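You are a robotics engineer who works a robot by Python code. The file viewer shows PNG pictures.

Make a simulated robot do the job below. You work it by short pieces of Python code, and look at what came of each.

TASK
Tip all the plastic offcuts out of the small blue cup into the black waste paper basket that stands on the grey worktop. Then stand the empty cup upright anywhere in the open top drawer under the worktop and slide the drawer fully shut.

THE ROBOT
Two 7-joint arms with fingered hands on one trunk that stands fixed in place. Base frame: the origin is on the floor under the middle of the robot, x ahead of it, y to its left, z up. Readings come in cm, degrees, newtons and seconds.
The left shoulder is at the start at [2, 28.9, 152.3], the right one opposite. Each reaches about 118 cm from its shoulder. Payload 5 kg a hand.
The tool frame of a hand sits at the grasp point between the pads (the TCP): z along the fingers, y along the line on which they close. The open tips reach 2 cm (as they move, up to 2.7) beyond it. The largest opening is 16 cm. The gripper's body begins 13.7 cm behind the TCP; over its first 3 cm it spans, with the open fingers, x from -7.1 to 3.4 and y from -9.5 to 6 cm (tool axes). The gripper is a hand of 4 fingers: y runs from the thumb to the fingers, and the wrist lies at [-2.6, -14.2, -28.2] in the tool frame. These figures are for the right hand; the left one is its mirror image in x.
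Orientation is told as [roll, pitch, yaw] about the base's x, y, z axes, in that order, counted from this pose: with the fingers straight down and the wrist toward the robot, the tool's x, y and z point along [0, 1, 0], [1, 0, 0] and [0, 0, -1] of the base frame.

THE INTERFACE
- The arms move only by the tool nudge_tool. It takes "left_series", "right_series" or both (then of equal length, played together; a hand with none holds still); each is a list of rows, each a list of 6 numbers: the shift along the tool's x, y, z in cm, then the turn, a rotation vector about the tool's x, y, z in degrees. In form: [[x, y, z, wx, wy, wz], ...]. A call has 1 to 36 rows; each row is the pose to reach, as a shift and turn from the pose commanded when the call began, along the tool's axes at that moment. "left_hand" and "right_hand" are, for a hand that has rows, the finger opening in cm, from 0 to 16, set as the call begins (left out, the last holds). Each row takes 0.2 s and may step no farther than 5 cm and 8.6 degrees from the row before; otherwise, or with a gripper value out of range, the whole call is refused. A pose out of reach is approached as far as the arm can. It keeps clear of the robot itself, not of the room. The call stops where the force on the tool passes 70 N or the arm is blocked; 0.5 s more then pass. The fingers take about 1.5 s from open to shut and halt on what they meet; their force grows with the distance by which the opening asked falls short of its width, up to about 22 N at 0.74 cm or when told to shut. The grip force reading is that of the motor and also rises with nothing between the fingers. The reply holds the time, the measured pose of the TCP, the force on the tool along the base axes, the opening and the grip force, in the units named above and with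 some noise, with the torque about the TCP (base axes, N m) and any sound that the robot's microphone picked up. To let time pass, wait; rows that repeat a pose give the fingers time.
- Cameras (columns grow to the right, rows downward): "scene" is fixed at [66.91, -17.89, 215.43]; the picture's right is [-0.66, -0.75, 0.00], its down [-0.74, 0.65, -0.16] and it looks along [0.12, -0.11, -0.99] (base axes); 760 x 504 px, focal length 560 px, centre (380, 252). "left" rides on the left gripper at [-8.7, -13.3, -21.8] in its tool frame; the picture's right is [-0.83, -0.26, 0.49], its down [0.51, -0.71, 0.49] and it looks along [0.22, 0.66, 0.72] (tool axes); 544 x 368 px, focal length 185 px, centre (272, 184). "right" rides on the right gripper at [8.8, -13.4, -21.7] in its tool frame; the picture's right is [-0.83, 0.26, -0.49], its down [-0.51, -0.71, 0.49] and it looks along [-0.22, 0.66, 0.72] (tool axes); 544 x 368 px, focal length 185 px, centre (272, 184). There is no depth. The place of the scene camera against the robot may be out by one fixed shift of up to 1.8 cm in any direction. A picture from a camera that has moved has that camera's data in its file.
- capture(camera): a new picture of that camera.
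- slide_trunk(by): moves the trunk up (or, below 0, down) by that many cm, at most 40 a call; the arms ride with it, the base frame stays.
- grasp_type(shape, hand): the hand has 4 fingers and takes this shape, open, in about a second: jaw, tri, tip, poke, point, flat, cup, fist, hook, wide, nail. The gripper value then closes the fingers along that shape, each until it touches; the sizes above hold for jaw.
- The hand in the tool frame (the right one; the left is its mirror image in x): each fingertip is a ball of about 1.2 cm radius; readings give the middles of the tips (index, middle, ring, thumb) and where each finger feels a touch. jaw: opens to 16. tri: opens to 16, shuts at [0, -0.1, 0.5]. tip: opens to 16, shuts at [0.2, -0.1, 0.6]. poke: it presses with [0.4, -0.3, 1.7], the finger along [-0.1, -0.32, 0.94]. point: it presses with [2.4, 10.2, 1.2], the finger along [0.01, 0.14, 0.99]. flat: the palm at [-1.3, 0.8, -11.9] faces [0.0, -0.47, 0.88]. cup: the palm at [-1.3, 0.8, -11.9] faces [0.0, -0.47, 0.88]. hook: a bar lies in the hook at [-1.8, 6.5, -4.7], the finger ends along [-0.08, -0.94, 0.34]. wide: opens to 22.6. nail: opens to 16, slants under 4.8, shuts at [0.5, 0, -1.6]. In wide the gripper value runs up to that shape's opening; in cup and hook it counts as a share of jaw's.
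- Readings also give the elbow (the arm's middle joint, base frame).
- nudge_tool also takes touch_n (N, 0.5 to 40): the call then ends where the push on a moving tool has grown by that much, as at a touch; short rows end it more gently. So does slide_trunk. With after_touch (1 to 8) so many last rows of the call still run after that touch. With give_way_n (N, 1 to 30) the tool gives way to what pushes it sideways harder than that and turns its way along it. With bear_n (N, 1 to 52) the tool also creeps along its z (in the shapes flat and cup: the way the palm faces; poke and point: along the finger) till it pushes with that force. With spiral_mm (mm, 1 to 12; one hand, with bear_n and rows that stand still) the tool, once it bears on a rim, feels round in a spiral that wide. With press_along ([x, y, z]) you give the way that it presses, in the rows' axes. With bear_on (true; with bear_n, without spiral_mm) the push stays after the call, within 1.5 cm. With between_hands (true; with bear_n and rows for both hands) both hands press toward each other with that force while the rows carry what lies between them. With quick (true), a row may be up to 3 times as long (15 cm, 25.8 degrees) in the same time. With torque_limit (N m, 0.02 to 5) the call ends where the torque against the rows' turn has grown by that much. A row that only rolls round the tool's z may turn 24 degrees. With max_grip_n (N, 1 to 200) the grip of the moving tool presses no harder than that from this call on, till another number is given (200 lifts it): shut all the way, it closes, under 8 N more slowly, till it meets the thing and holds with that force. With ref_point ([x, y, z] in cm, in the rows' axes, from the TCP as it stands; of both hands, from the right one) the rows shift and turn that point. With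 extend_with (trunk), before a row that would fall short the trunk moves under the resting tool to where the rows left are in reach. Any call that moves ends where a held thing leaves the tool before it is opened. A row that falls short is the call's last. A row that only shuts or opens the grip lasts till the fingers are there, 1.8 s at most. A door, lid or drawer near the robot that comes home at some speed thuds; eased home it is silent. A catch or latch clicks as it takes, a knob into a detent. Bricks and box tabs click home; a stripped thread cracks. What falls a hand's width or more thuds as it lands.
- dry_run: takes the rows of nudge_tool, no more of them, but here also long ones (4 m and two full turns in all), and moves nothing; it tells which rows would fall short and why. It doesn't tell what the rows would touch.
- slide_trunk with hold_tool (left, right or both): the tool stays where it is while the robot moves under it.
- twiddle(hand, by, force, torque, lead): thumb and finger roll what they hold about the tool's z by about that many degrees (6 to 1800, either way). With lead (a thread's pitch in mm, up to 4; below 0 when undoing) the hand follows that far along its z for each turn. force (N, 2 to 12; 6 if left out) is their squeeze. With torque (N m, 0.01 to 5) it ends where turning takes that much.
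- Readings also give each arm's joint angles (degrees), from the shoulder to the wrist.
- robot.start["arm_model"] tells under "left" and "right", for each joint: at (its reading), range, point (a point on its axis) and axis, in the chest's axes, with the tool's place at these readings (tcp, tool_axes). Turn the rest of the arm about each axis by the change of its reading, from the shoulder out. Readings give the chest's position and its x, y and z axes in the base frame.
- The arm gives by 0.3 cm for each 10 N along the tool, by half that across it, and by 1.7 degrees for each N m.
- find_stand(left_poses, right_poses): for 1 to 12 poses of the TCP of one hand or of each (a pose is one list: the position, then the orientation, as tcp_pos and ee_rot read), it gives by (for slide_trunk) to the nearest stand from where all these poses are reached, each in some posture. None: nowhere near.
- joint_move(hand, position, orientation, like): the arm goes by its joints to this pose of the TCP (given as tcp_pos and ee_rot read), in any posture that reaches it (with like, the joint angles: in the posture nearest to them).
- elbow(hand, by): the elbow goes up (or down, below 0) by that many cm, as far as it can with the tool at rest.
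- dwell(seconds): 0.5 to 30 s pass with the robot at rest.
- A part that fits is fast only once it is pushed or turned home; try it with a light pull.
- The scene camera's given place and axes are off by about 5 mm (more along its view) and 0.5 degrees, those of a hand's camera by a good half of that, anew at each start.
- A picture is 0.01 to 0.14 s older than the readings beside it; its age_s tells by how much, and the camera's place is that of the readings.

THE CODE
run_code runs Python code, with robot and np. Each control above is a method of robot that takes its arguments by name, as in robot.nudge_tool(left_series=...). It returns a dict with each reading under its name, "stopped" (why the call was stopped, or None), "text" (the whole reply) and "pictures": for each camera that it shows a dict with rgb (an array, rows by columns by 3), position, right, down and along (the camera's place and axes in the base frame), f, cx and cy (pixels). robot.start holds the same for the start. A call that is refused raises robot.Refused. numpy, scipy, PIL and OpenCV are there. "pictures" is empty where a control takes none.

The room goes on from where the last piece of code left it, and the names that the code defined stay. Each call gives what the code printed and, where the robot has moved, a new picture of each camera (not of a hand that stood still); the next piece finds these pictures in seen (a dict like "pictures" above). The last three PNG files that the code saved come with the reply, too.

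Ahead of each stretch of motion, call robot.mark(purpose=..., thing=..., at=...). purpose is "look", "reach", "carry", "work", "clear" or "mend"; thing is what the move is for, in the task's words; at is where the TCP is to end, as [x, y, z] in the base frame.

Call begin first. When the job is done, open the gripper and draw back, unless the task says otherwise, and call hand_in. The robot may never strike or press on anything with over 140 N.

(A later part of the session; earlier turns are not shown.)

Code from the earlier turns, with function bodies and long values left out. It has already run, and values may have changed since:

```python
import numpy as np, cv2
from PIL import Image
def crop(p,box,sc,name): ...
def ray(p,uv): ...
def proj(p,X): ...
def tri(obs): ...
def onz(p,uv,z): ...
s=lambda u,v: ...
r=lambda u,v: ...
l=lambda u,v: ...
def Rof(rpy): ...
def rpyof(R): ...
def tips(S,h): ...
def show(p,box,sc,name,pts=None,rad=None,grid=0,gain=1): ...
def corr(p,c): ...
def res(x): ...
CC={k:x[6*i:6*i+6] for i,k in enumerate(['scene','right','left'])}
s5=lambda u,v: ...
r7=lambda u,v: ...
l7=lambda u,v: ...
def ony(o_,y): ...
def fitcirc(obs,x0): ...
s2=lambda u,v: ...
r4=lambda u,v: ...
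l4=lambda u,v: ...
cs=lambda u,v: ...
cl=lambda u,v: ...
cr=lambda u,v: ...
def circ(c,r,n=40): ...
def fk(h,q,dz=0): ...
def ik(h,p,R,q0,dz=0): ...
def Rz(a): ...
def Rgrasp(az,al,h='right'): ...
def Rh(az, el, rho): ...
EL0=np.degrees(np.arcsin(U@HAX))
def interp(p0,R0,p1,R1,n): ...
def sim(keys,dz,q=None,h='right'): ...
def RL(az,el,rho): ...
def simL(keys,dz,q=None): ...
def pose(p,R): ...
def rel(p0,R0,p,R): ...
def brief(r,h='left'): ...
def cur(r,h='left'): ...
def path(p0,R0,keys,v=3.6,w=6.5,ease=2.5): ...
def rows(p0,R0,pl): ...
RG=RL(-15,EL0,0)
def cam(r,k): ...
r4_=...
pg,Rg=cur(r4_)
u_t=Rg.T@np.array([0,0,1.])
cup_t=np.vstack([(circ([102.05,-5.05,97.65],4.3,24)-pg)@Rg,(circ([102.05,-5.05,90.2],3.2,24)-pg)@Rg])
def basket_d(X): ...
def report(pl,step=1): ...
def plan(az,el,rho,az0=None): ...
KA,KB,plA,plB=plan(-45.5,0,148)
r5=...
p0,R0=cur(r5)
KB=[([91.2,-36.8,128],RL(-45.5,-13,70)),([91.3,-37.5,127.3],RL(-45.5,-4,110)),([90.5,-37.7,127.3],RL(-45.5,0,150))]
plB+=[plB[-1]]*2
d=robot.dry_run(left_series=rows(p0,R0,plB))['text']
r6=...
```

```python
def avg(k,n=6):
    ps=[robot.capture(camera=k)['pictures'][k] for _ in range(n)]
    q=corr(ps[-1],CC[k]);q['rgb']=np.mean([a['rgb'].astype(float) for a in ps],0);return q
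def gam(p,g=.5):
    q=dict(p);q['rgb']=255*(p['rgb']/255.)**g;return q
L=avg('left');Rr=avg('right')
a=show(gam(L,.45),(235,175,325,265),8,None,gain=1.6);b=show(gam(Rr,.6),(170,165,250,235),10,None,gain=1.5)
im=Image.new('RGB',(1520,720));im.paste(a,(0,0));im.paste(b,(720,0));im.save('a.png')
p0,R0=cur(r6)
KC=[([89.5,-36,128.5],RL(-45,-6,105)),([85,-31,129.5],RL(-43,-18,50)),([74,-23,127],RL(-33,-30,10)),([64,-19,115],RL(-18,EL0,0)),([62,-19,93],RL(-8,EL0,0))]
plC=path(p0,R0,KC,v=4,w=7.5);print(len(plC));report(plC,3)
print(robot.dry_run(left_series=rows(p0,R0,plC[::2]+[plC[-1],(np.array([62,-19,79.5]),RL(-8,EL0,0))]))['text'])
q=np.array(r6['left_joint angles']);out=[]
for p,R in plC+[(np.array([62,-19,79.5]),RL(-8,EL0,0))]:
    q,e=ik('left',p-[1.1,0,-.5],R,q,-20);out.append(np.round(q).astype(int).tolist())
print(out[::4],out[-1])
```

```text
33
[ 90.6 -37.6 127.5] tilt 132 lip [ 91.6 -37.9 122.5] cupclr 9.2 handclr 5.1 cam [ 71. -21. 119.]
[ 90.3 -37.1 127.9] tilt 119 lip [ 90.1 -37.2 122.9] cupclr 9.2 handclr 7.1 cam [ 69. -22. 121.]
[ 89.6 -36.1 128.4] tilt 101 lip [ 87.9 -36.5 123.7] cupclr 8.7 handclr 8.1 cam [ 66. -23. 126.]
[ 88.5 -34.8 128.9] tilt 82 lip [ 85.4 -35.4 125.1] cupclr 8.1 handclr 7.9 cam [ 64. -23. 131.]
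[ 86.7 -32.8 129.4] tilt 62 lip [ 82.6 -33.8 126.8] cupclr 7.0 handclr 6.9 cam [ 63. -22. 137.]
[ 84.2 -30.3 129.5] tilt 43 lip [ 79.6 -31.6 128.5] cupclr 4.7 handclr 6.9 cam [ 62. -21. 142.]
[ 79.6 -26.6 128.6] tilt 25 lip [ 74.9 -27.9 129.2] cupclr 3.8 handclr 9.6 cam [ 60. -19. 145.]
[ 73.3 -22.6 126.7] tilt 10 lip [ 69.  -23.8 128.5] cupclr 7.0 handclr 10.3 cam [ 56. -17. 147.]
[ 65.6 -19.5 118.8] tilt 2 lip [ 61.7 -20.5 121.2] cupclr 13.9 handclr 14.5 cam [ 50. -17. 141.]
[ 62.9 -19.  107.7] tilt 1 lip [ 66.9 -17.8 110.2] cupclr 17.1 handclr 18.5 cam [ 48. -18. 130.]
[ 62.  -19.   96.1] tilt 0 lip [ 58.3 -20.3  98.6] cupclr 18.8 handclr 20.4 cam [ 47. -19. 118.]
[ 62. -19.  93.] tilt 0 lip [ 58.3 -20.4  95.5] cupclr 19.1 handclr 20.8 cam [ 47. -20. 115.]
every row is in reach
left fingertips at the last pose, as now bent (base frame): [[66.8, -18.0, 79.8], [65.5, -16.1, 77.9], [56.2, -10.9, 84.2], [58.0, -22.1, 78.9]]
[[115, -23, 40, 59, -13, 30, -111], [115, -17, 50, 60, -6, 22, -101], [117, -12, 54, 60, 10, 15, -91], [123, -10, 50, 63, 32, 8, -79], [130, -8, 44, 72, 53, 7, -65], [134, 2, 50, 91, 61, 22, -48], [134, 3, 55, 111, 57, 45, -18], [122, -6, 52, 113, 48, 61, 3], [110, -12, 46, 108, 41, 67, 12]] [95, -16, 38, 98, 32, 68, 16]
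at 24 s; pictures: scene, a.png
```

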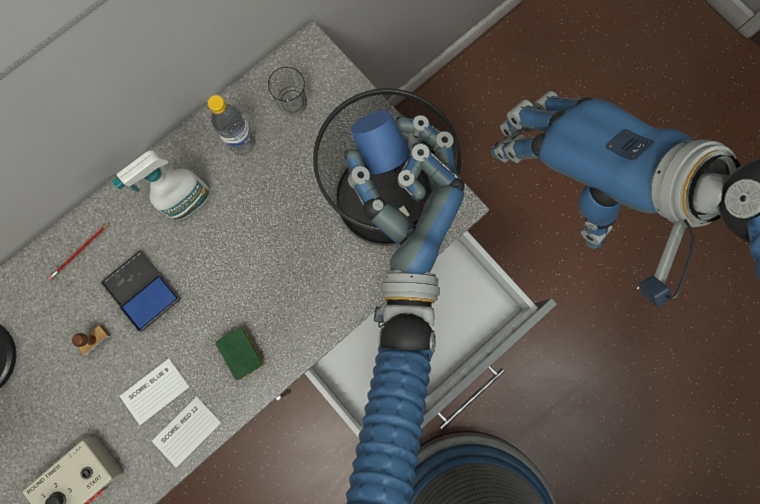

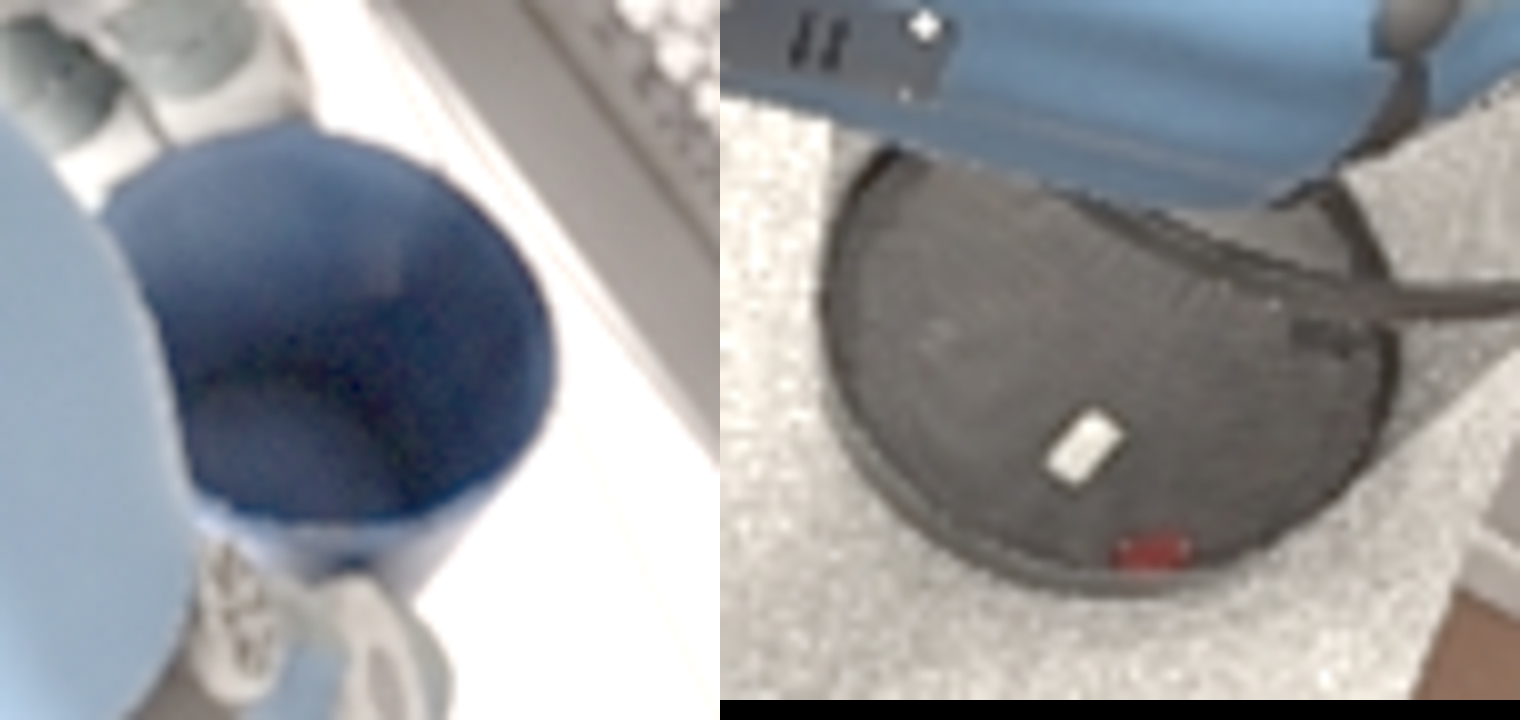

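```python
KC=[([89.5,-36,128.8],RL(-45,-6,105)),([85,-31,130.3],RL(-43,-18,50)),([74,-23,127.5],RL(-33,-30,10)),([64,-19,115],RL(-18,EL0,0)),([62,-19,93],RL(-8,EL0,0))]
plC=path(p0,R0,KC,v=4,w=7.5)
robot.mark(purpose='carry',thing='empty cup into the open top drawer',at=[62,-19,80])
r7_=robot.nudge_tool(left_series=rows(p0,R0,plC));brief(r7_);print([l_ for l_ in r7_['text'].split('\n') if 'heard' in l_])
p,R=cur(r7_);cp=p+cup_t@R.T
L=avg('left',3);Sc=avg('scene',3);Rr=avg('right',3)
def around(c,X,h,sc_,name,pts=None,gain=1.4):
    u=proj(c,X).astype(int);box=(u[0]-h,u[1]-h,u[0]+h,u[1]+h);print(box);return show(c,box,sc_,name,pts,gain=gain)
around(L,p,50,9,'a.png',cp);around(Sc,p,50,9,'b.png',cp);around(Rr,p,50,9,'c.png',cp)
```

```text
stopped None
time 32.3
left_tcp_pos [62.14, -19.12, 92.7]
left_ee_rot [-39.9, -0.2, 31.8]
left_wrist_force [-0.4, 0.7, 0.1]
left_torque [0.0, 0.01, -0.02]
left_finger_gap 6.72
left_finger_force 12.2
left_shape tri
left_fingertips [[-1.54, 4.52, 0.58], [1.48, 4.42, 0.61], [4.59, -0.68, -10.33], [0.04, -4.98, 0.42]]
left_touch [[-1.41, 3.66, 0.43], [1.17, 3.41, 0.65], None, [-0.26, -3.99, 0.53]]
left_joint angles [104.7, -7.7, 50.4, 108.0, 37.5, 71.9, 5.7]
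left_elbow [45.25, 19.95, 141.33]
left joints allow a turn about the tool's z of [230.0, -300.0]
trunk travel left (down, up) [-32.5, 36.5]
[]
(np.int64(221), np.int64(174), np.int64(321), np.int64(274))
(np.int64(352), np.int64(302), np.int64(452), np.int64(402))
(np.int64(39), np.int64(192), np.int64(139), np.int64(292))
at 32 s; pictures: scene, left, a.png, b.png, c.png
```

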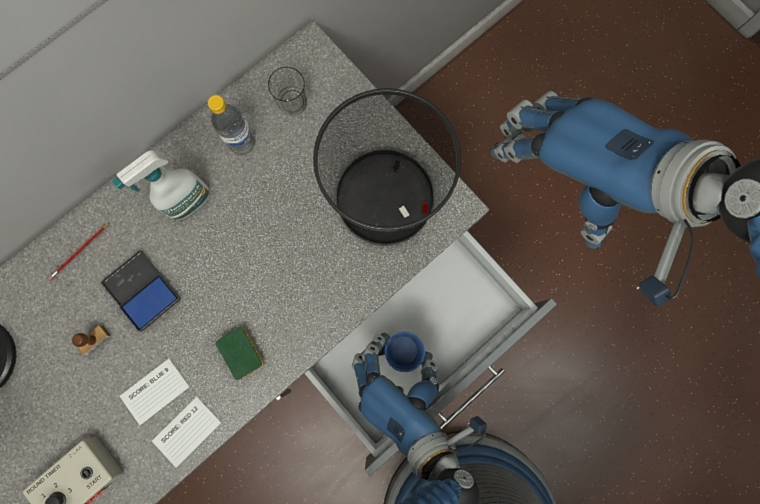

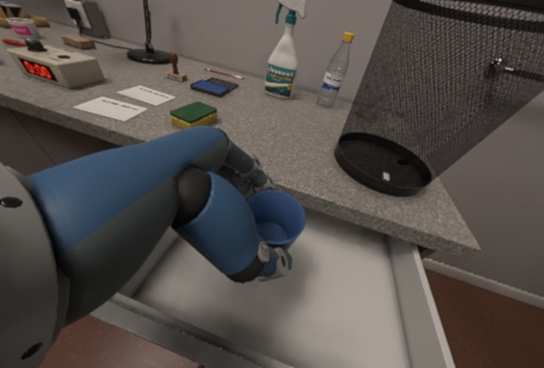

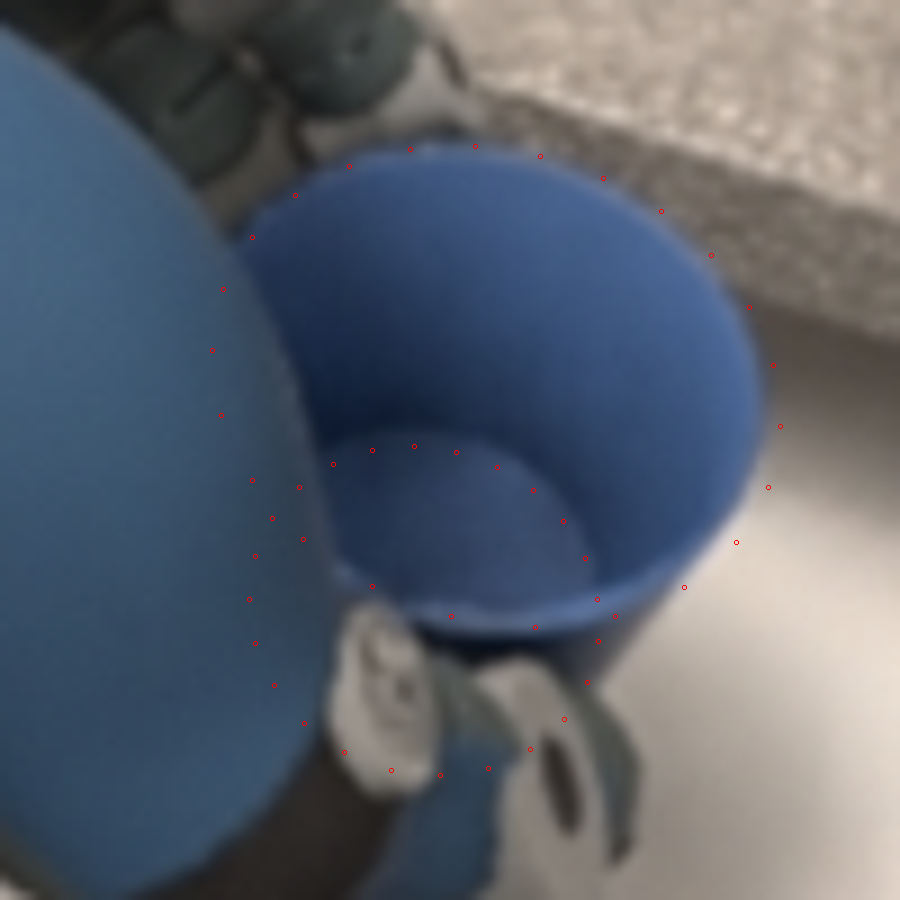

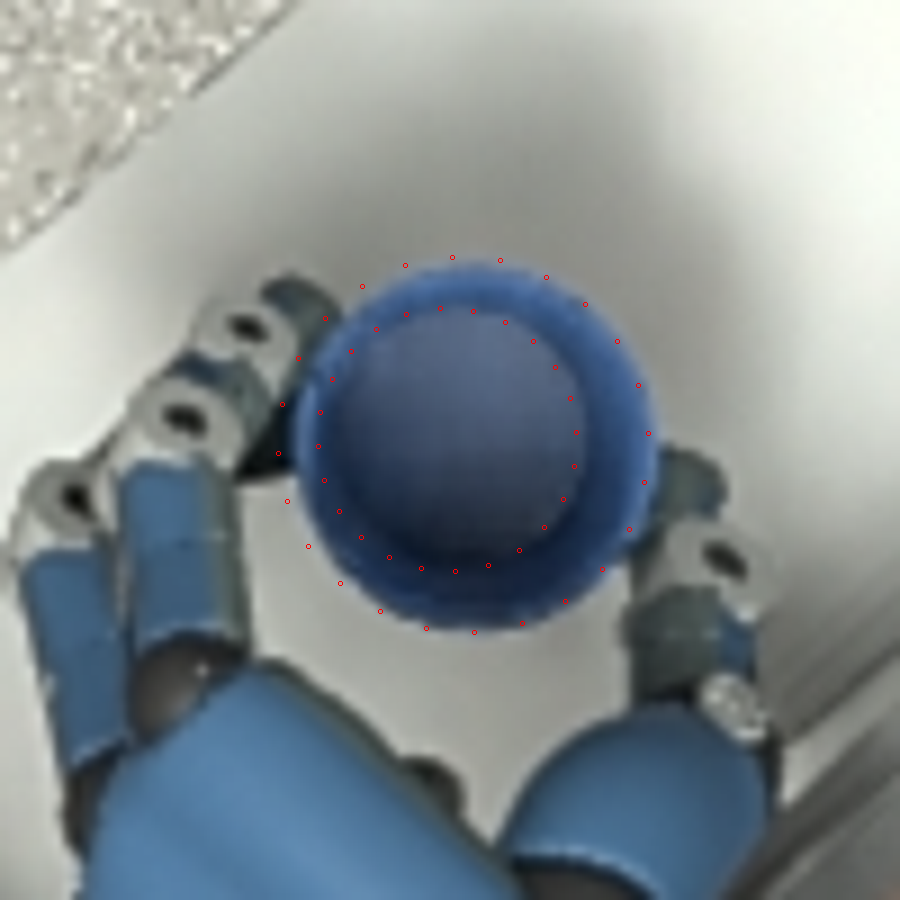

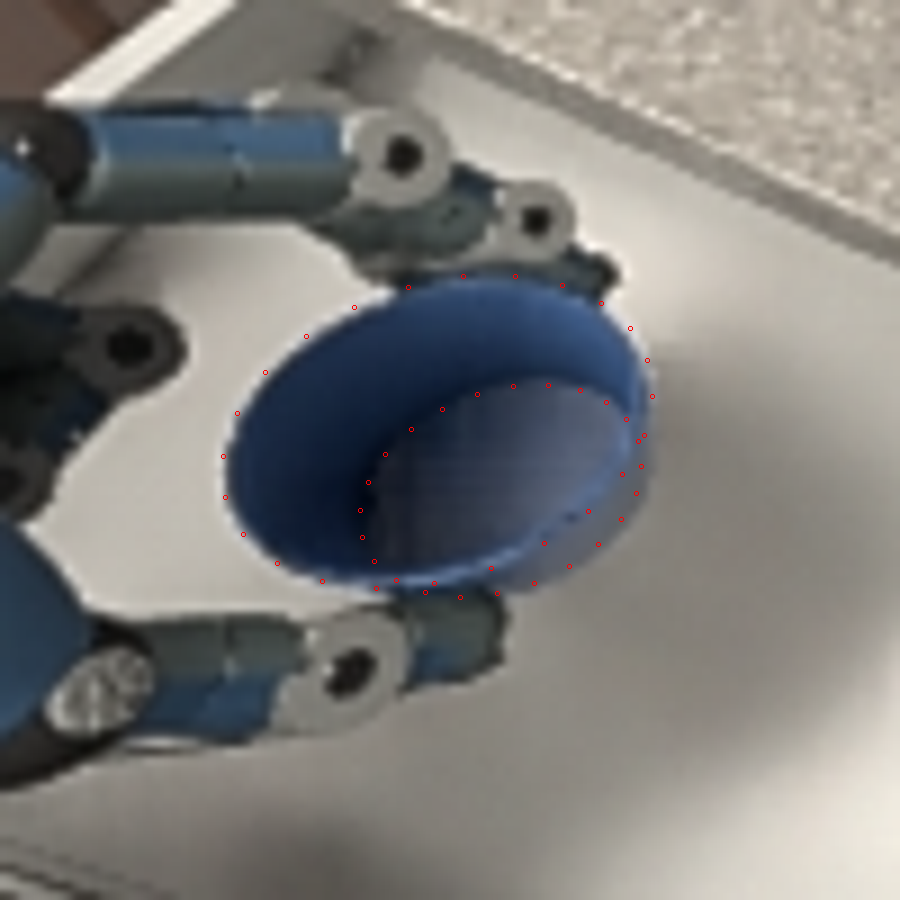

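```python
p0,R0=cur(r7_);RD=RL(-8,EL0,0)
robot.mark(purpose='carry',thing='empty cup onto the drawer floor',at=[62.3,-19,80])
r8=robot.nudge_tool(left_series=rows(p0,R0,path(p0,R0,[([62.3,-19,82.2],RD)],v=3,ease=1.5)));brief(r8)
if r8['stopped'] is None and np.linalg.norm(r8['left_wrist_force'])<3:
    p0,R0=cur(r8)
    r9=robot.nudge_tool(left_series=rows(p0,R0,[(p0-[0,0,.3*i],R0) for i in range(1,14)]),touch_n=2.5);print(r9['text'])
    p,R=cur(r9);cp=p+cup_t@R.T
    around(cam(r9,'left'),p,50,9,'a.png',cp);around(cam(r9,'scene'),p,80,6,'b.png',cp);around(cam(r9,'right'),p,80,6,'c.png',cp)
```

```text
stopped None
time 33.9
left_tcp_pos [62.44, -19.14, 82.48]
left_ee_rot [-40.2, -0.4, 31.7]
left_wrist_force [0.3, 0.7, -0.6]
left_torque [-0.02, 0.02, -0.03]
left_finger_gap 6.72
left_finger_force 12.9
left_shape tri
left_fingertips [[-1.54, 4.52, 0.58], [1.48, 4.42, 0.61], [4.59, -0.68, -10.33], [0.04, -4.98, 0.42]]
left_touch [[-1.5, 3.54, 0.47], [1.17, 3.38, 0.64], None, [-0.25, -4.01, 0.53]]
left_joint angles [94.3, -11.0, 43.4, 99.9, 29.7, 70.9, 10.0]
left_elbow [45.62, 17.97, 133.29]
left joints allow a turn about the tool's z of [230.0, -360.0]
trunk travel left (down, up) [-32.5, 36.5]
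time: 36.3
left_tcp_pos: [62.38, -19.07, 80.14]
left_ee_rot: [-40.0, -0.3, 31.8]
left_wrist_force: [0.2, 0.7, -0.4]
left_torque: [0.05, 0.07, -0.01]
left_finger_gap: 6.87
left_finger_force: 12.2
left_shape: tri
left_fingertips: [[-1.34, 4.61, 0.59], [1.42, 4.43, 0.61], [4.59, -0.68, -10.33], [-0.06, -4.99, 0.41]]
left_touch: [[-1.35, 3.53, 0.48], [1.06, 3.5, 0.67], -, [-0.29, -3.93, 0.38]]
left_joint angles: [92.0, -11.7, 42.0, 97.6, 28.6, 70.3, 10.5]
left_elbow: [45.62, 17.64, 131.25]
right_tcp_pos: [67.02, -49.16, 135.78]
right_ee_rot: [0.2, 0.2, 0.1]
right_wrist_force: [0.1, 0.1, 0.1]
right_torque: [0.0, 0.0, -0.03]
right_finger_gap: 15.94
right_finger_force: 0.0
right_shape: jaw
right_fingertips: [[1.11, 9.08, 0.49], [-1.85, 9.16, 0.61], [-4.82, 9.3, -0.03], [-0.08, -9.36, 0.28]]
right_joint angles: [164.9, 1.7, -28.0, 94.6, 32.7, -41.0, -45.1]
right_elbow: [16.52, -31.73, 174.8]
left joints allow a turn about the tool's z of: [230.0, -360.0]
trunk travel left (down, up): [-32.5, 36.5]
chest position: [0.92, -0.4, 132.18]
chest axes: [[1.0, 0.0, -0.007], [0.0, 1.0, 0.0031], [0.007, -0.0031, 1.0]]
stopped in row 10 (left hand): the force on the tool changed by as much as was asked; the commanded pose now lies on the row's line, as far along as the tool got
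(np.int64(222), np.int64(173), np.int64(322), np.int64(273))
(np.int64(319), np.int64(271), np.int64(479), np.int64(431))
(np.int64(19), np.int64(171), np.int64(179), np.int64(331))
at 36 s; pictures: scene, left, a.png, b.png, c.png
```

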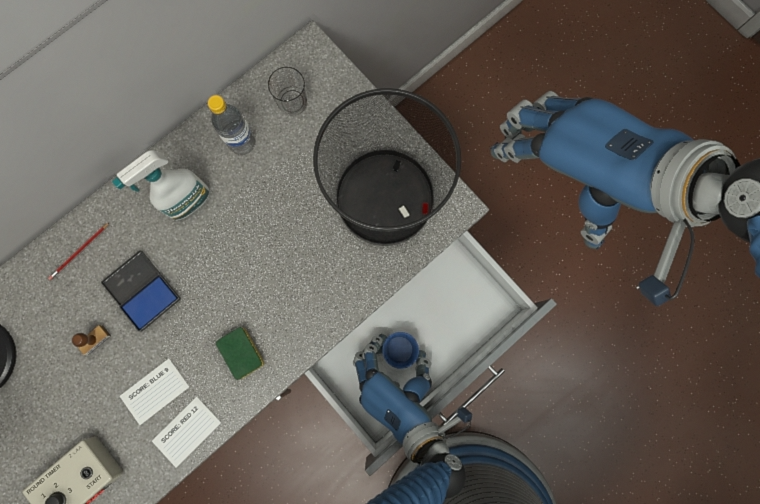

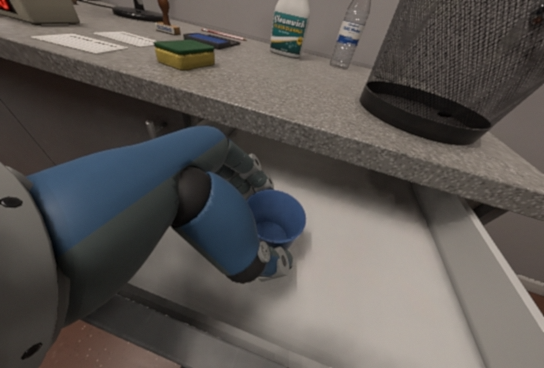

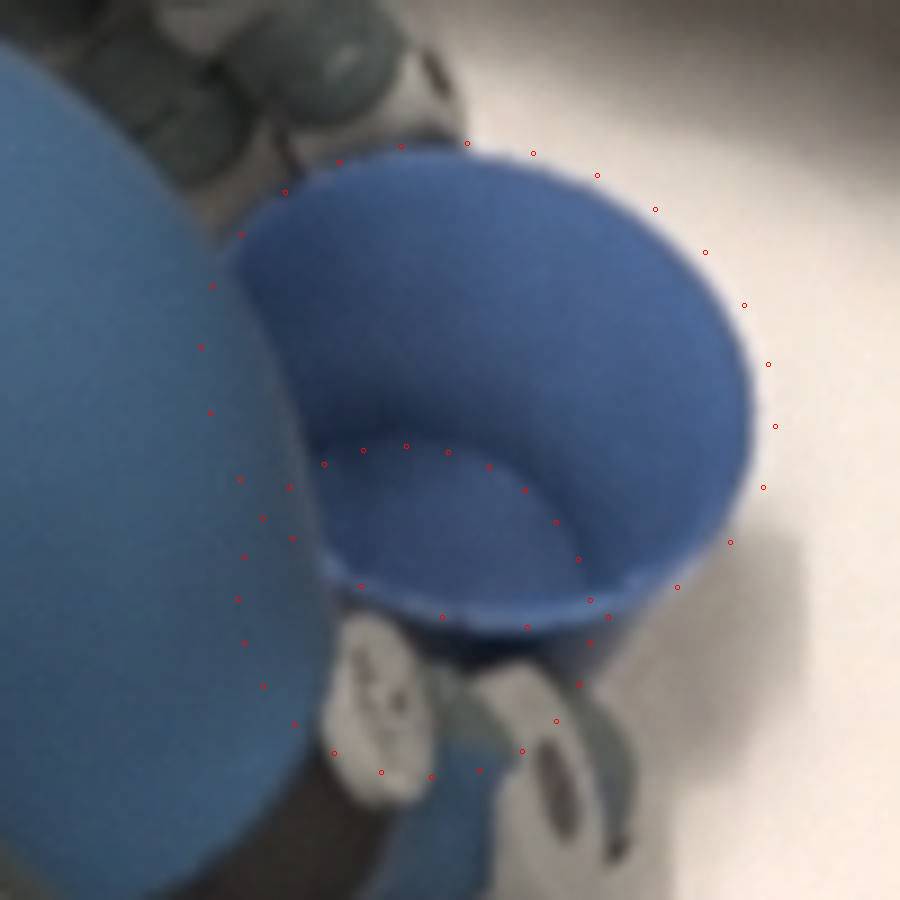

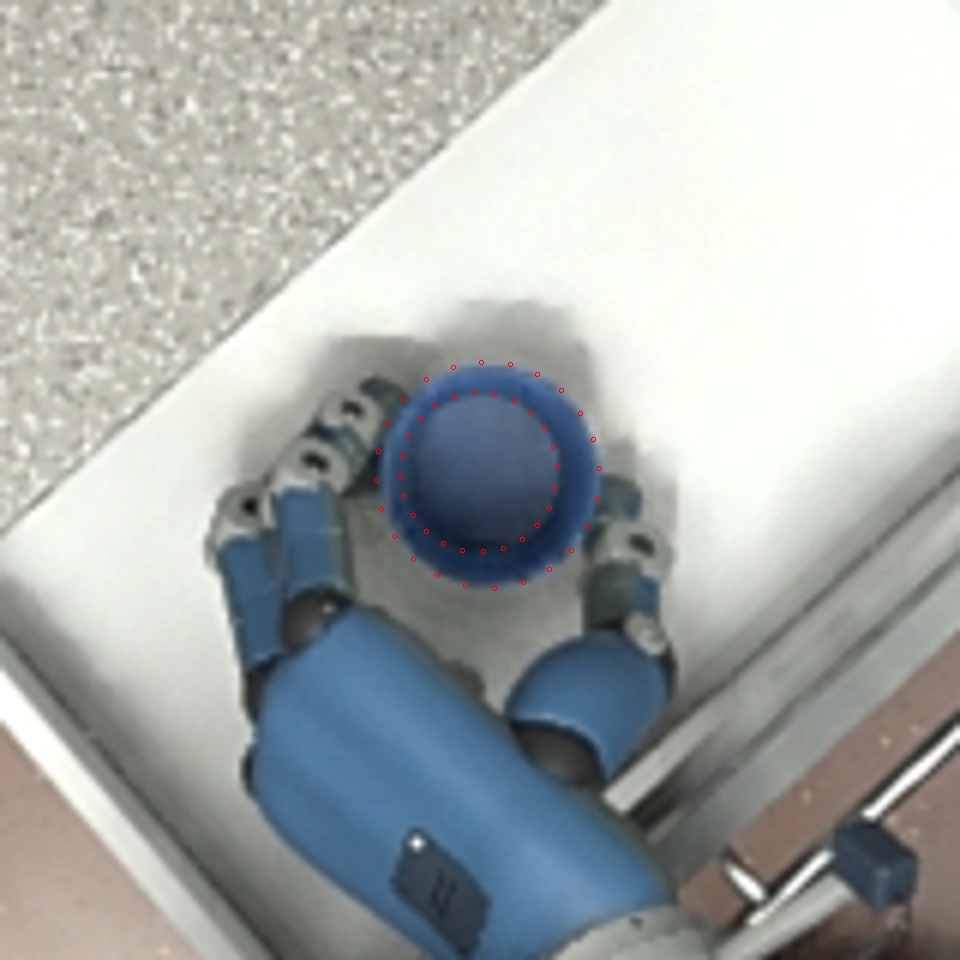

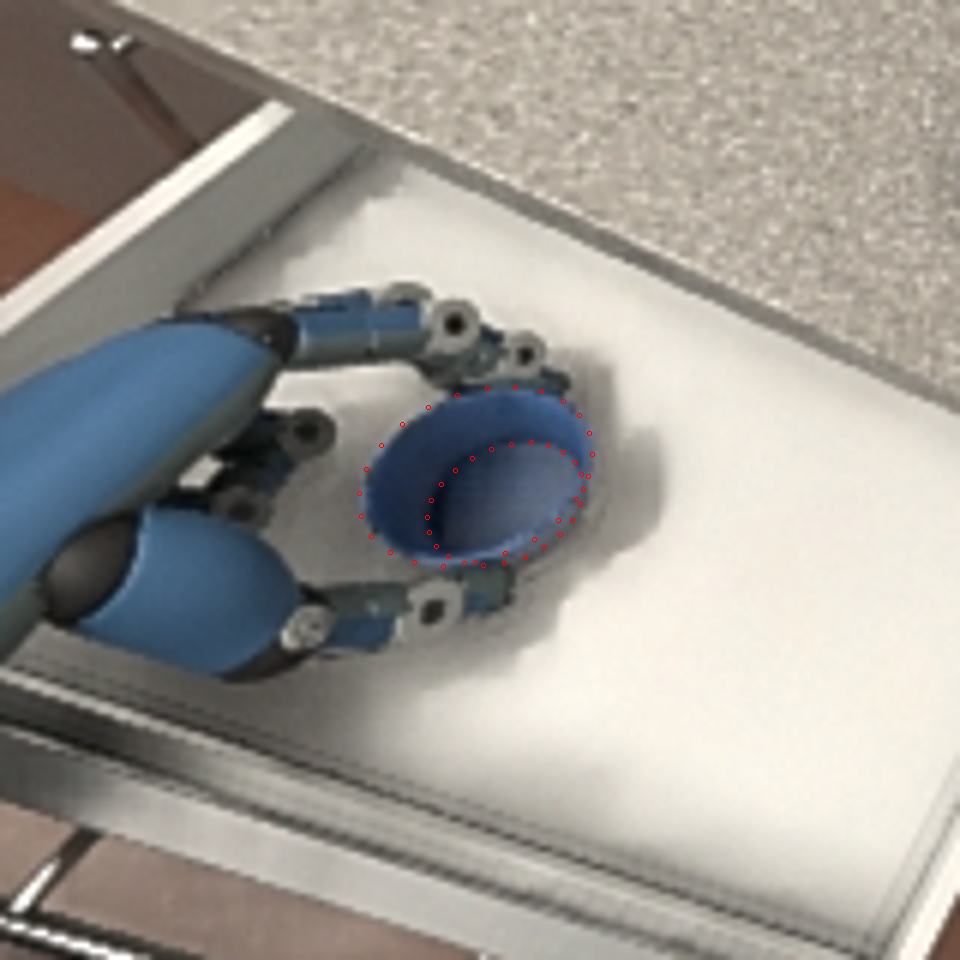

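```python
robot.mark(purpose='clear',thing='empty cup',at=[59,-13,93])
r10=robot.nudge_tool(left_series=[[0]*6],left_hand=11);brief(r10)
p0,R0=cur(r10)
def RP(az,al): return Rgrasp(az,al,'left')
print(np.round(rpyof(RP(-58,50))))
for az,al,y in [(-25,50,-7),(-30,65,-7),(-45,55,-7),(-45,65,-7),(-20,70,-7),(-30,55,-25)]:
    ks=[([59,-13,93],R0),([50,y,96],RP((az-58)/2,(al+50)/2)),([41,y,92],RP(az,al)),([41,y,81],RP(az,al)),([55,y,81],RP(az,al)),([68,y,79],RP(-25,40)),([75,y,79],RP(-25,40))]
    print(az,al,y,np.round(np.array([41,y,81])+RP(az,al)@[2.6,-14.2,-28.2]),robot.dry_run(left_series=rows(p0,R0,ks))['text'].split('\n')[0])
```

```text
stopped None
time 37.7
left_tcp_pos [62.38, -19.08, 80.16]
left_ee_rot [-40.0, -0.3, 31.8]
left_wrist_force [0.3, 0.4, 0.4]
left_mean force [0.17, 0.17, 0.02]
left_torque [0.05, 0.01, -0.03]
left_finger_gap 10.81
left_finger_force 0.0
left_shape tri
left_fingertips [[-1.47, 6.75, 0.59], [1.47, 6.7, 0.57], [4.53, -1.19, -8.74], [-0.01, -6.91, 0.46]]
left_joint angles [92.0, -11.7, 42.0, 97.6, 28.5, 70.4, 10.6]
left_elbow [45.49, 17.44, 131.28]
left joints allow a turn about the tool's z of [230.0, -360.0]
trunk travel left (down, up) [-32.5, 36.5]
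[-40.   0.  32.]
-25 50 -7 [ 17. -11. 101.] left hand would fall short: row 3, 4, 5 (row 3: the arm would meet the robot's body; short by 9.0 cm and 15.0 degrees; another posture of the arm reaches the last pose; with extend_with the robot looks for a place from which the rows are in reach)
-30 65 -7 [ 22. -12. 105.] left hand would fall short: row 3, 4 (row 3: the arm would meet the robot's body; short by 3.4 cm and 6.0 degrees; another posture of the arm reaches the last pose; with extend_with the robot looks for a place from which the rows are in reach)
-45 55 -7 [ 18.  -4. 103.] left hand would fall short: row 3, 4, 5 (row 3: the arm would meet the robot's body; short by 7.8 cm and 5.0 degrees; another posture of the arm reaches the last pose; with extend_with the robot looks for a place from which the rows are in reach)
-45 65 -7 [ 21.  -7. 105.] left hand would fall short: row 3, 4 (row 3: the arm would meet the robot's body; short by 5.5 cm and 6.0 degrees; another posture of the arm reaches the last pose; with extend_with the robot looks for a place from which the rows are in reach)
-20 70 -7 [ 25. -16. 107.] every row is in reach
-30 55 -25 [ 18. -28. 103.] left hand would fall short: row 3, 4 (row 3: joint 2, 6 at its end (1 is at the shoulder); short by 2.6 cm and 4.0 degrees; another posture of the arm reaches the last pose; with extend_with the robot looks for a place from which the rows are in reach)
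at 38 s; pictures: scene, left
```

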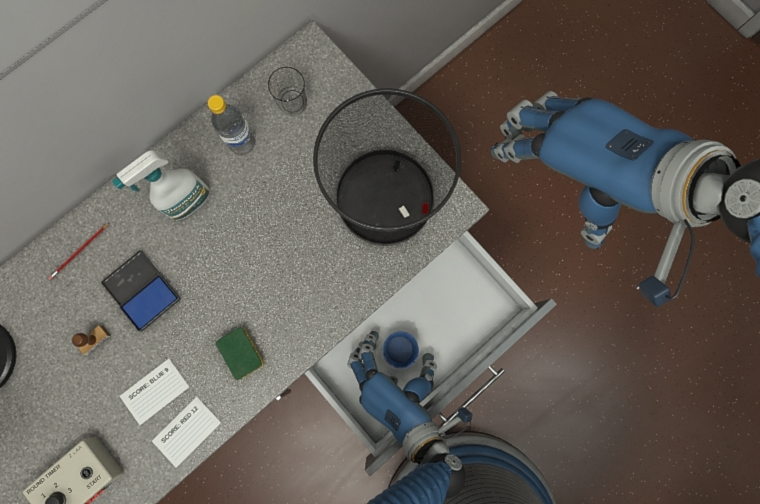

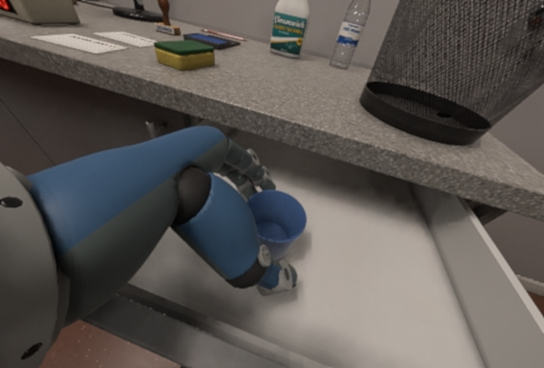

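```python
OUT=np.array([58.8,-13.2,90.5])
for az,al,y in [(0,55,-5),(0,62,-5),(-10,62,-5),(-10,66,-5),(-5,66,-4),(-15,68,-4)]:
    ks=[(OUT,R0),([50,-8,93],RP((az-58)/2,(al+50)/2+3)),([41.5,y,90],RP(az,al)),([41.5,y,78.5],RP(az,al)),([47,y,78.3],RP(az,al)),([57,y,78],RP(az,50)),([68,y,77.6],RP(az,36)),([76,y,77.6],RP(az,36))]
    print(az,al,y,np.round(np.array([41.5,y,78.5])+RP(az,al)@[2.6,-14.2,-28.2]),robot.dry_run(left_series=rows(p0,R0,ks))['text'].split('\n')[0])
    q=np.array(r10['left_joint angles']);out=[];pp,RR=p0,R0
    for p,R in ks:
        for a_,b_ in interp(pp,RR,np.array(p,float),R,4): q,e=ik('left',a_-[1.1,0,-.5],b_,q,-20)
        pp,RR=np.array(p,float),R;out.append(np.round(q).astype(int).tolist())
    print(out[2:4],out[-1])
L=avg('left',3);Rr=avg('right',3)
show(L,(0,40,544,368),3,'a.png',gain=1.8)
```

```text
0 55 -5 [ 23. -19. 100.] every row is in reach
[[89, -19, 63, 108, 82, 114, 52], [80, -22, 52, 99, 75, 107, 51]] [77, -23, 39, 56, 59, 89, 28]
0 62 -5 [ 26. -19. 102.] every row is in reach
[[92, -17, 64, 108, 87, 109, 45], [83, -20, 54, 99, 79, 103, 45]] [77, -23, 39, 56, 59, 89, 28]
-10 62 -5 [ 24. -16. 102.] every row is in reach
[[94, -16, 63, 114, 81, 107, 41], [85, -20, 51, 105, 73, 101, 41]] [82, -19, 36, 68, 53, 85, 31]
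-10 66 -5 [ 25. -17. 103.] every row is in reach
[[96, -16, 63, 113, 84, 105, 37], [86, -19, 52, 104, 76, 99, 37]] [82, -20, 36, 68, 53, 84, 32]
-5 66 -4 [ 26. -17. 103.] every row is in reach
[[95, -15, 64, 111, 86, 106, 39], [85, -18, 53, 103, 78, 100, 40]] [81, -21, 36, 64, 57, 86, 31]
-15 68 -4 [ 25. -14. 104.] every row is in reach
[[98, -14, 62, 116, 82, 103, 33], [88, -18, 51, 108, 74, 97, 34]] [84, -17, 35, 74, 49, 82, 33]
at 38 s; pictures: scene, a.png
```

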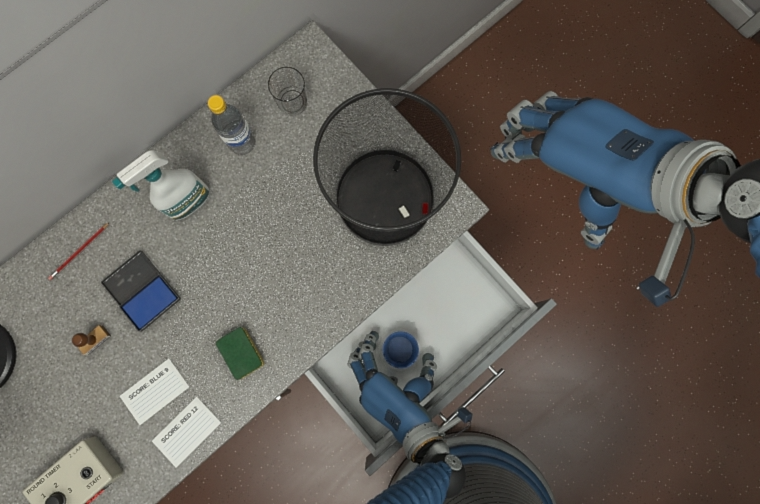

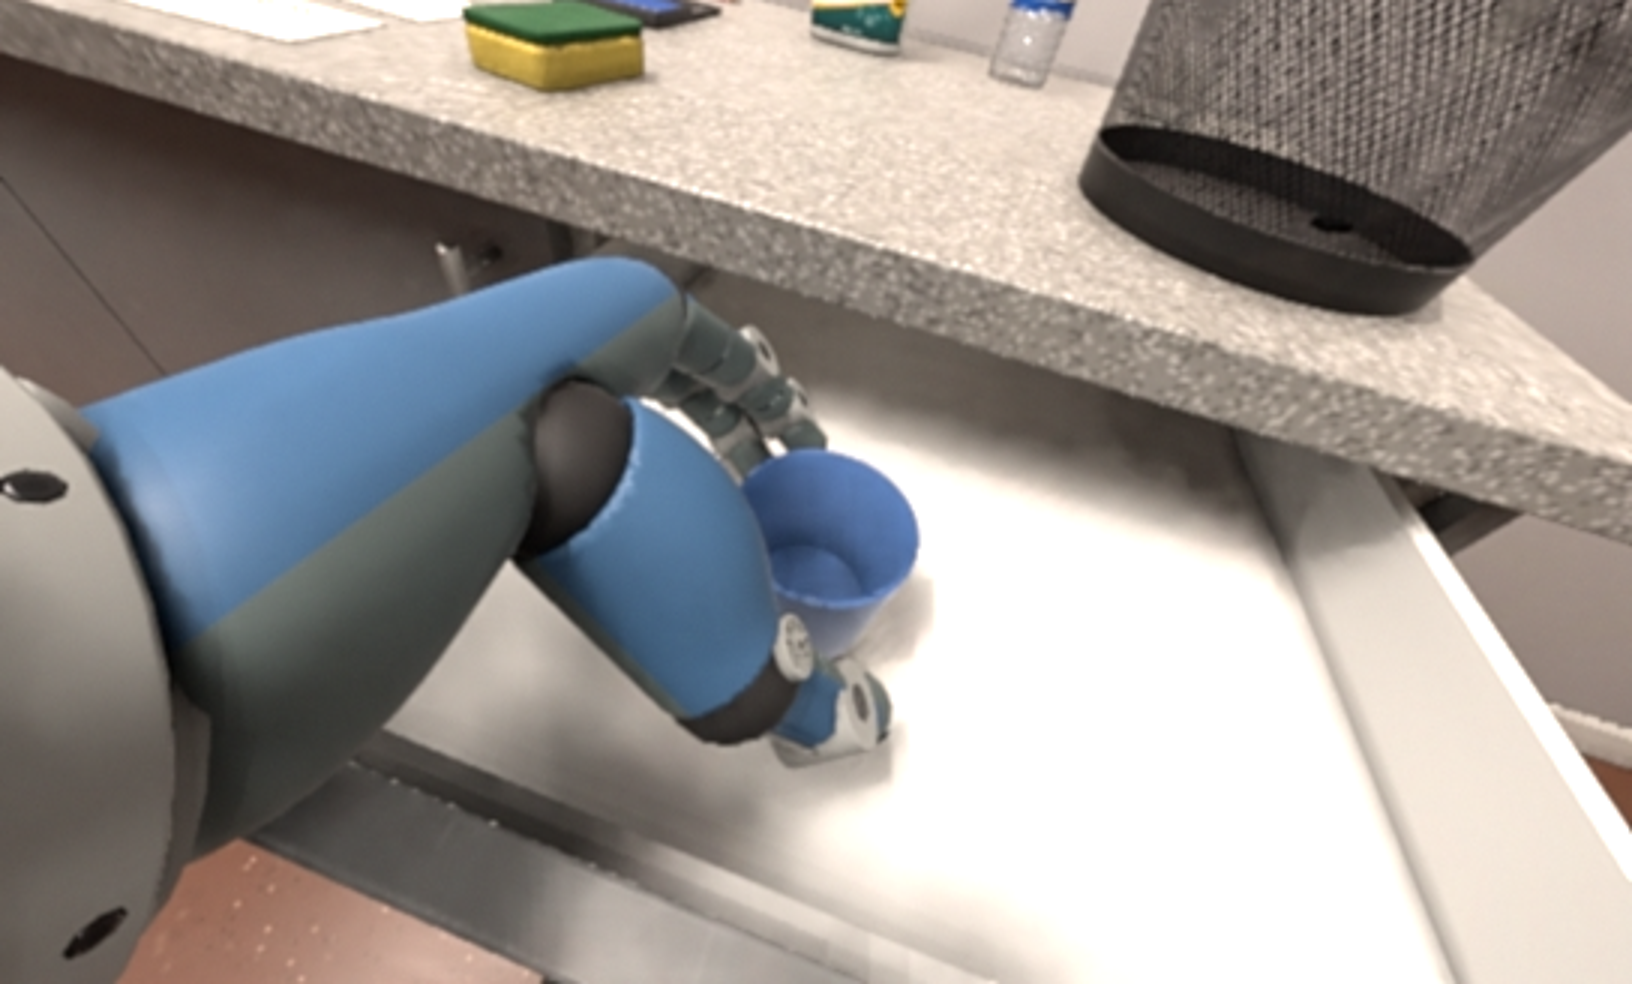

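```python
p0,R0=cur(r10)
r11=robot.nudge_tool(left_series=rows(p0,R0,path(p0,R0,[(OUT,R0)],v=3.2,ease=1.5)));print(r11['stopped'],r11['left_tcp_pos'],r11['left_wrist_force'])
p0,R0=cur(r11);RS=RP(-10,64)
pl=path(p0,R0,[([50,-8,93.5],RP(-34,59)),([42.2,-5,90],RP(-13,64)),([41.3,-5,79],RS)],v=3.4)
d=robot.dry_run(left_series=rows(p0,R0,pl))['text'];print(d,[np.round(p,1).tolist() for p,_ in pl])
if d.startswith('every') and r11['stopped'] is None:
    robot.mark(purpose='reach',thing='open top drawer',at=[41.3,-5,79])
    r12=robot.nudge_tool(left_series=rows(p0,R0,pl),left_hand=0.3);brief(r12)
    print(np.round(tips(r12,'left'),1))
    show(cam(r12,'scene'),(280,280,520,504),4,'a.png',gain=1.3)
    show(cam(r12,'right'),(0,170,200,368),4,'b.png',gain=1.3)
```

```text
None [58.82, -13.1, 90.47] [-0.5, 0.2, -0.4]
every row is in reach
left fingertips at the last pose, as now bent (base frame): [[44.0, 1.3, 79.0], [41.4, 1.8, 77.6], [33.3, -4.7, 84.6], [40.2, -11.8, 78.5]] [[58.4, -12.8, 90.8], [57.2, -12.0, 91.6], [55.1, -10.7, 92.6], [53.1, -9.5, 93.2], [51.1, -8.5, 93.5], [49.1, -7.6, 93.4], [46.9, -6.7, 93.0], [44.6, -5.8, 92.1], [42.5, -5.1, 90.5], [41.8, -5.0, 87.6], [41.5, -5.0, 84.6], [41.3, -5.0, 81.5], [41.3, -5.0, 79.6], [41.3, -5.0, 79.0]]
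stopped None
time 42.9
left_tcp_pos [41.29, -4.95, 78.92]
left_ee_rot [-26.0, -0.2, 79.7]
left_wrist_force [-0.1, -0.8, 1.0]
left_torque [0.01, -0.02, 0.02]
left_finger_gap 2.2
left_finger_force 0.0
left_shape tri
left_fingertips [[-1.52, 1.79, 0.63], [1.62, 2.19, 0.54], [4.48, -1.12, -8.7], [0.03, -2.7, 0.47]]
left_joint angles [85.9, -19.3, 51.5, 105.1, 74.3, 100.1, 39.3]
left_elbow [42.82, 11.39, 127.27]
left joints allow a turn about the tool's z of [40.0, -240.0]
trunk travel left (down, up) [-32.5, 36.5]
[[43.2 -3.5 79. ]
 [40.5 -2.6 77.7]
 [33.4 -4.7 84.8]
 [41.  -7.6 78.5]]
at 44 s; pictures: scene, left, a.png, b.png
```

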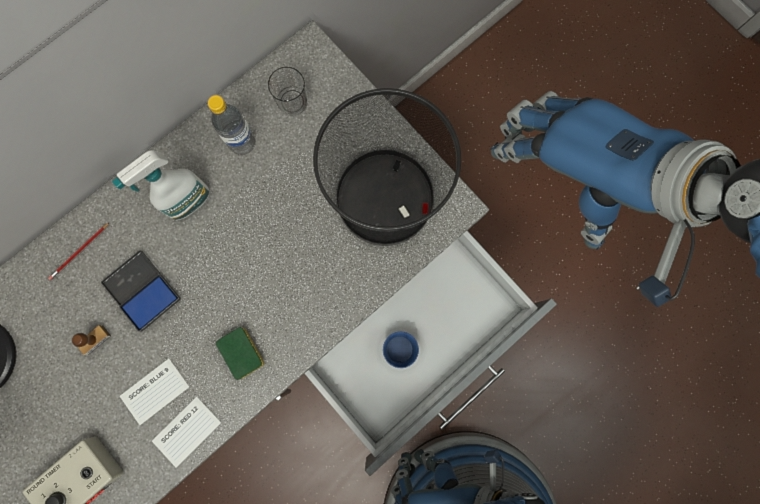

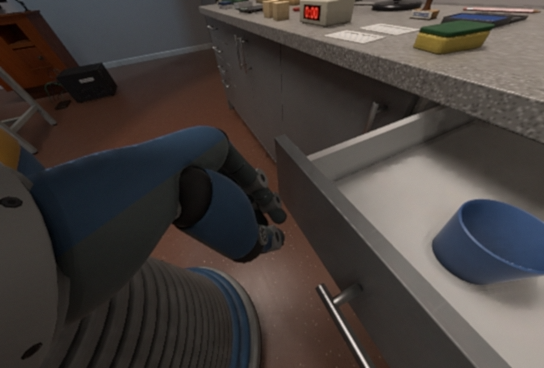

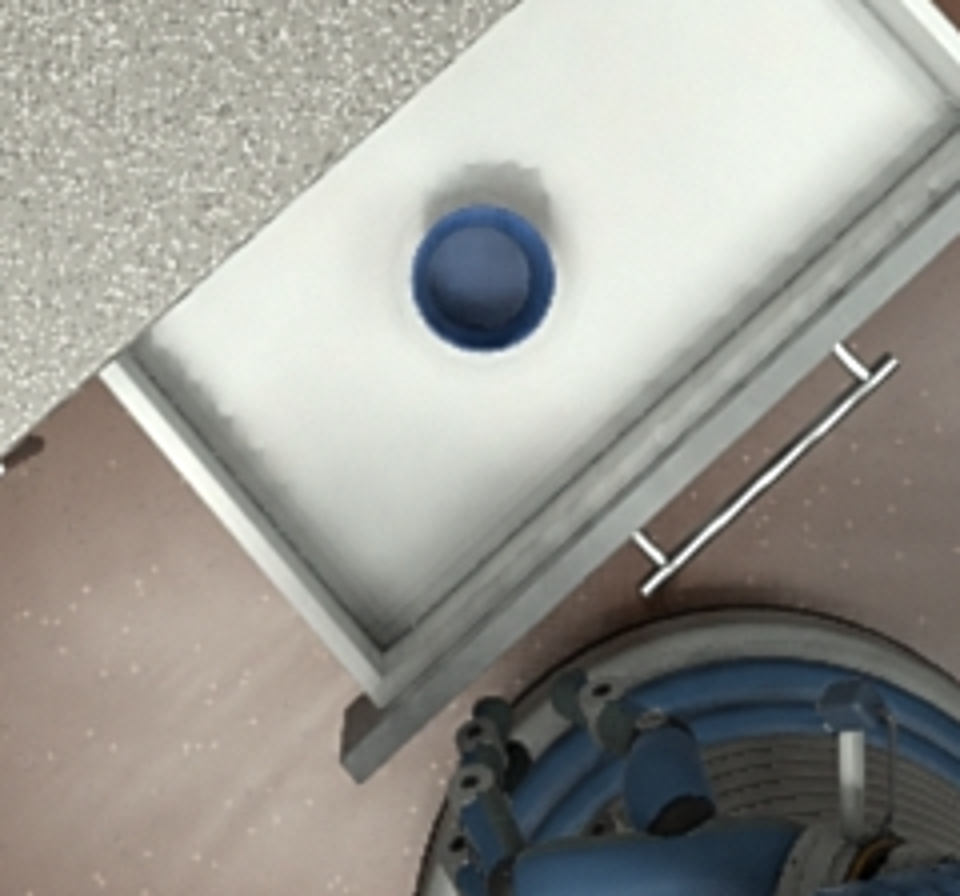

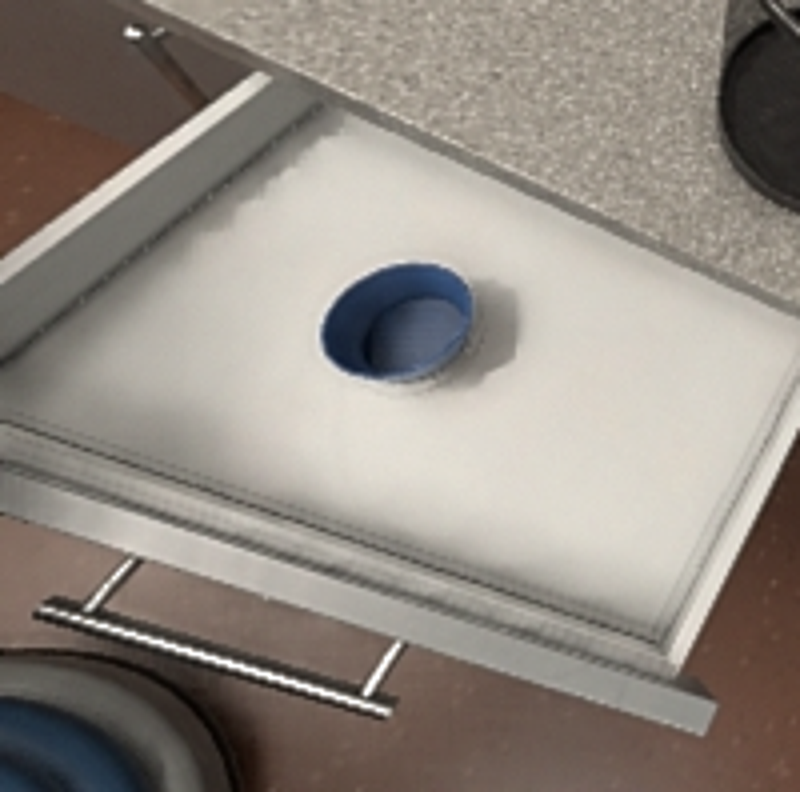

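```python
p0,R0=cur(r12)
st=[.5,.7,.7,.7,.8,1.0,1.2]+[1.4]*14+[1.2,1.0,.8,.6];xs=p0[0]+np.cumsum(st);print(xs[-1])
def pushpose(x):
    t=np.clip((x-45)/(68-45),0,1);t=t*t*(3-2*t)*.5+t*.5
    return np.array([x,-5,79-1.2*t]),RP(-10,64-26*t)
pl=[pushpose(x) for x in xs]
d=robot.dry_run(left_series=rows(p0,R0,pl))['text'];print(d)
if d.startswith('every'):
    robot.mark(purpose='work',thing='top drawer',at=[74,-5,77.8])
    r13=robot.nudge_tool(left_series=rows(p0,R0,pl));print(r13['text'])
    print(np.round(tips(r13,'left'),1))
    show(cam(r13,'scene'),(260,200,520,460),4,'a.png',gain=1.3)
    show(cam(r13,'right'),(0,150,260,368),4,'b.png',gain=1.3)
    show(cam(r13,'left'),(150,40,544,368),3,'c.png',gain=1.8)
```

```text
70.08999999999999
every row is in reach
left fingertips at the last pose, as now bent (base frame): [[71.7, -4.3, 78.5], [69.8, -3.4, 76.2], [60.4, -4.4, 79.6], [70.2, -6.8, 77.5]]
time: 49.0
left_tcp_pos: [70.05, -4.98, 77.76]
left_ee_rot: [-52.1, -0.1, 80.4]
left_wrist_force: [-2.8, 0.7, -0.5]
left_torque: [0.0, 0.04, -0.02]
left_finger_gap: 0.02
left_finger_force: 11.7
left_shape: tri
left_fingertips: [[-1.44, 0.65, 0.58], [1.53, 0.77, 0.45], [4.59, -0.72, -10.29], [0.04, -0.88, 0.36]]
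left_joint angles: [79.9, -15.5, 43.2, 76.5, 47.8, 93.2, 32.4]
left_elbow: [43.38, 14.38, 122.61]
right_tcp_pos: [67.01, -49.14, 135.81]
right_ee_rot: [0.2, 0.2, 0.1]
right_wrist_force: [-0.2, -0.3, 0.2]
right_torque: [0.0, -0.01, -0.01]
right_finger_gap: 15.94
right_finger_force: 0.1
right_shape: jaw
right_fingertips: [[1.11, 9.08, 0.49], [-1.85, 9.16, 0.61], [-4.82, 9.3, -0.03], [-0.08, -9.36, 0.28]]
right_joint angles: [164.9, 1.8, -27.9, 94.9, 32.7, -40.6, -45.2]
right_elbow: [16.56, -31.8, 175.23]
left joints allow a turn about the tool's z of: [240.0, -230.0]
trunk travel left (down, up): [-32.5, 36.5]
chest position: [0.86, -0.39, 132.39]
chest axes: [[1.0, 0.0001, -0.0069], [-0.0001, 1.0, 0.0031], [0.0069, -0.0031, 1.0]]
[[71.5 -4.6 78.5]
 [69.6 -4.1 76.3]
 [59.1 -3.9 80.5]
 [70.2 -5.9 77.5]]
at 49 s; pictures: scene, left, a.png, b.png, c.png
```

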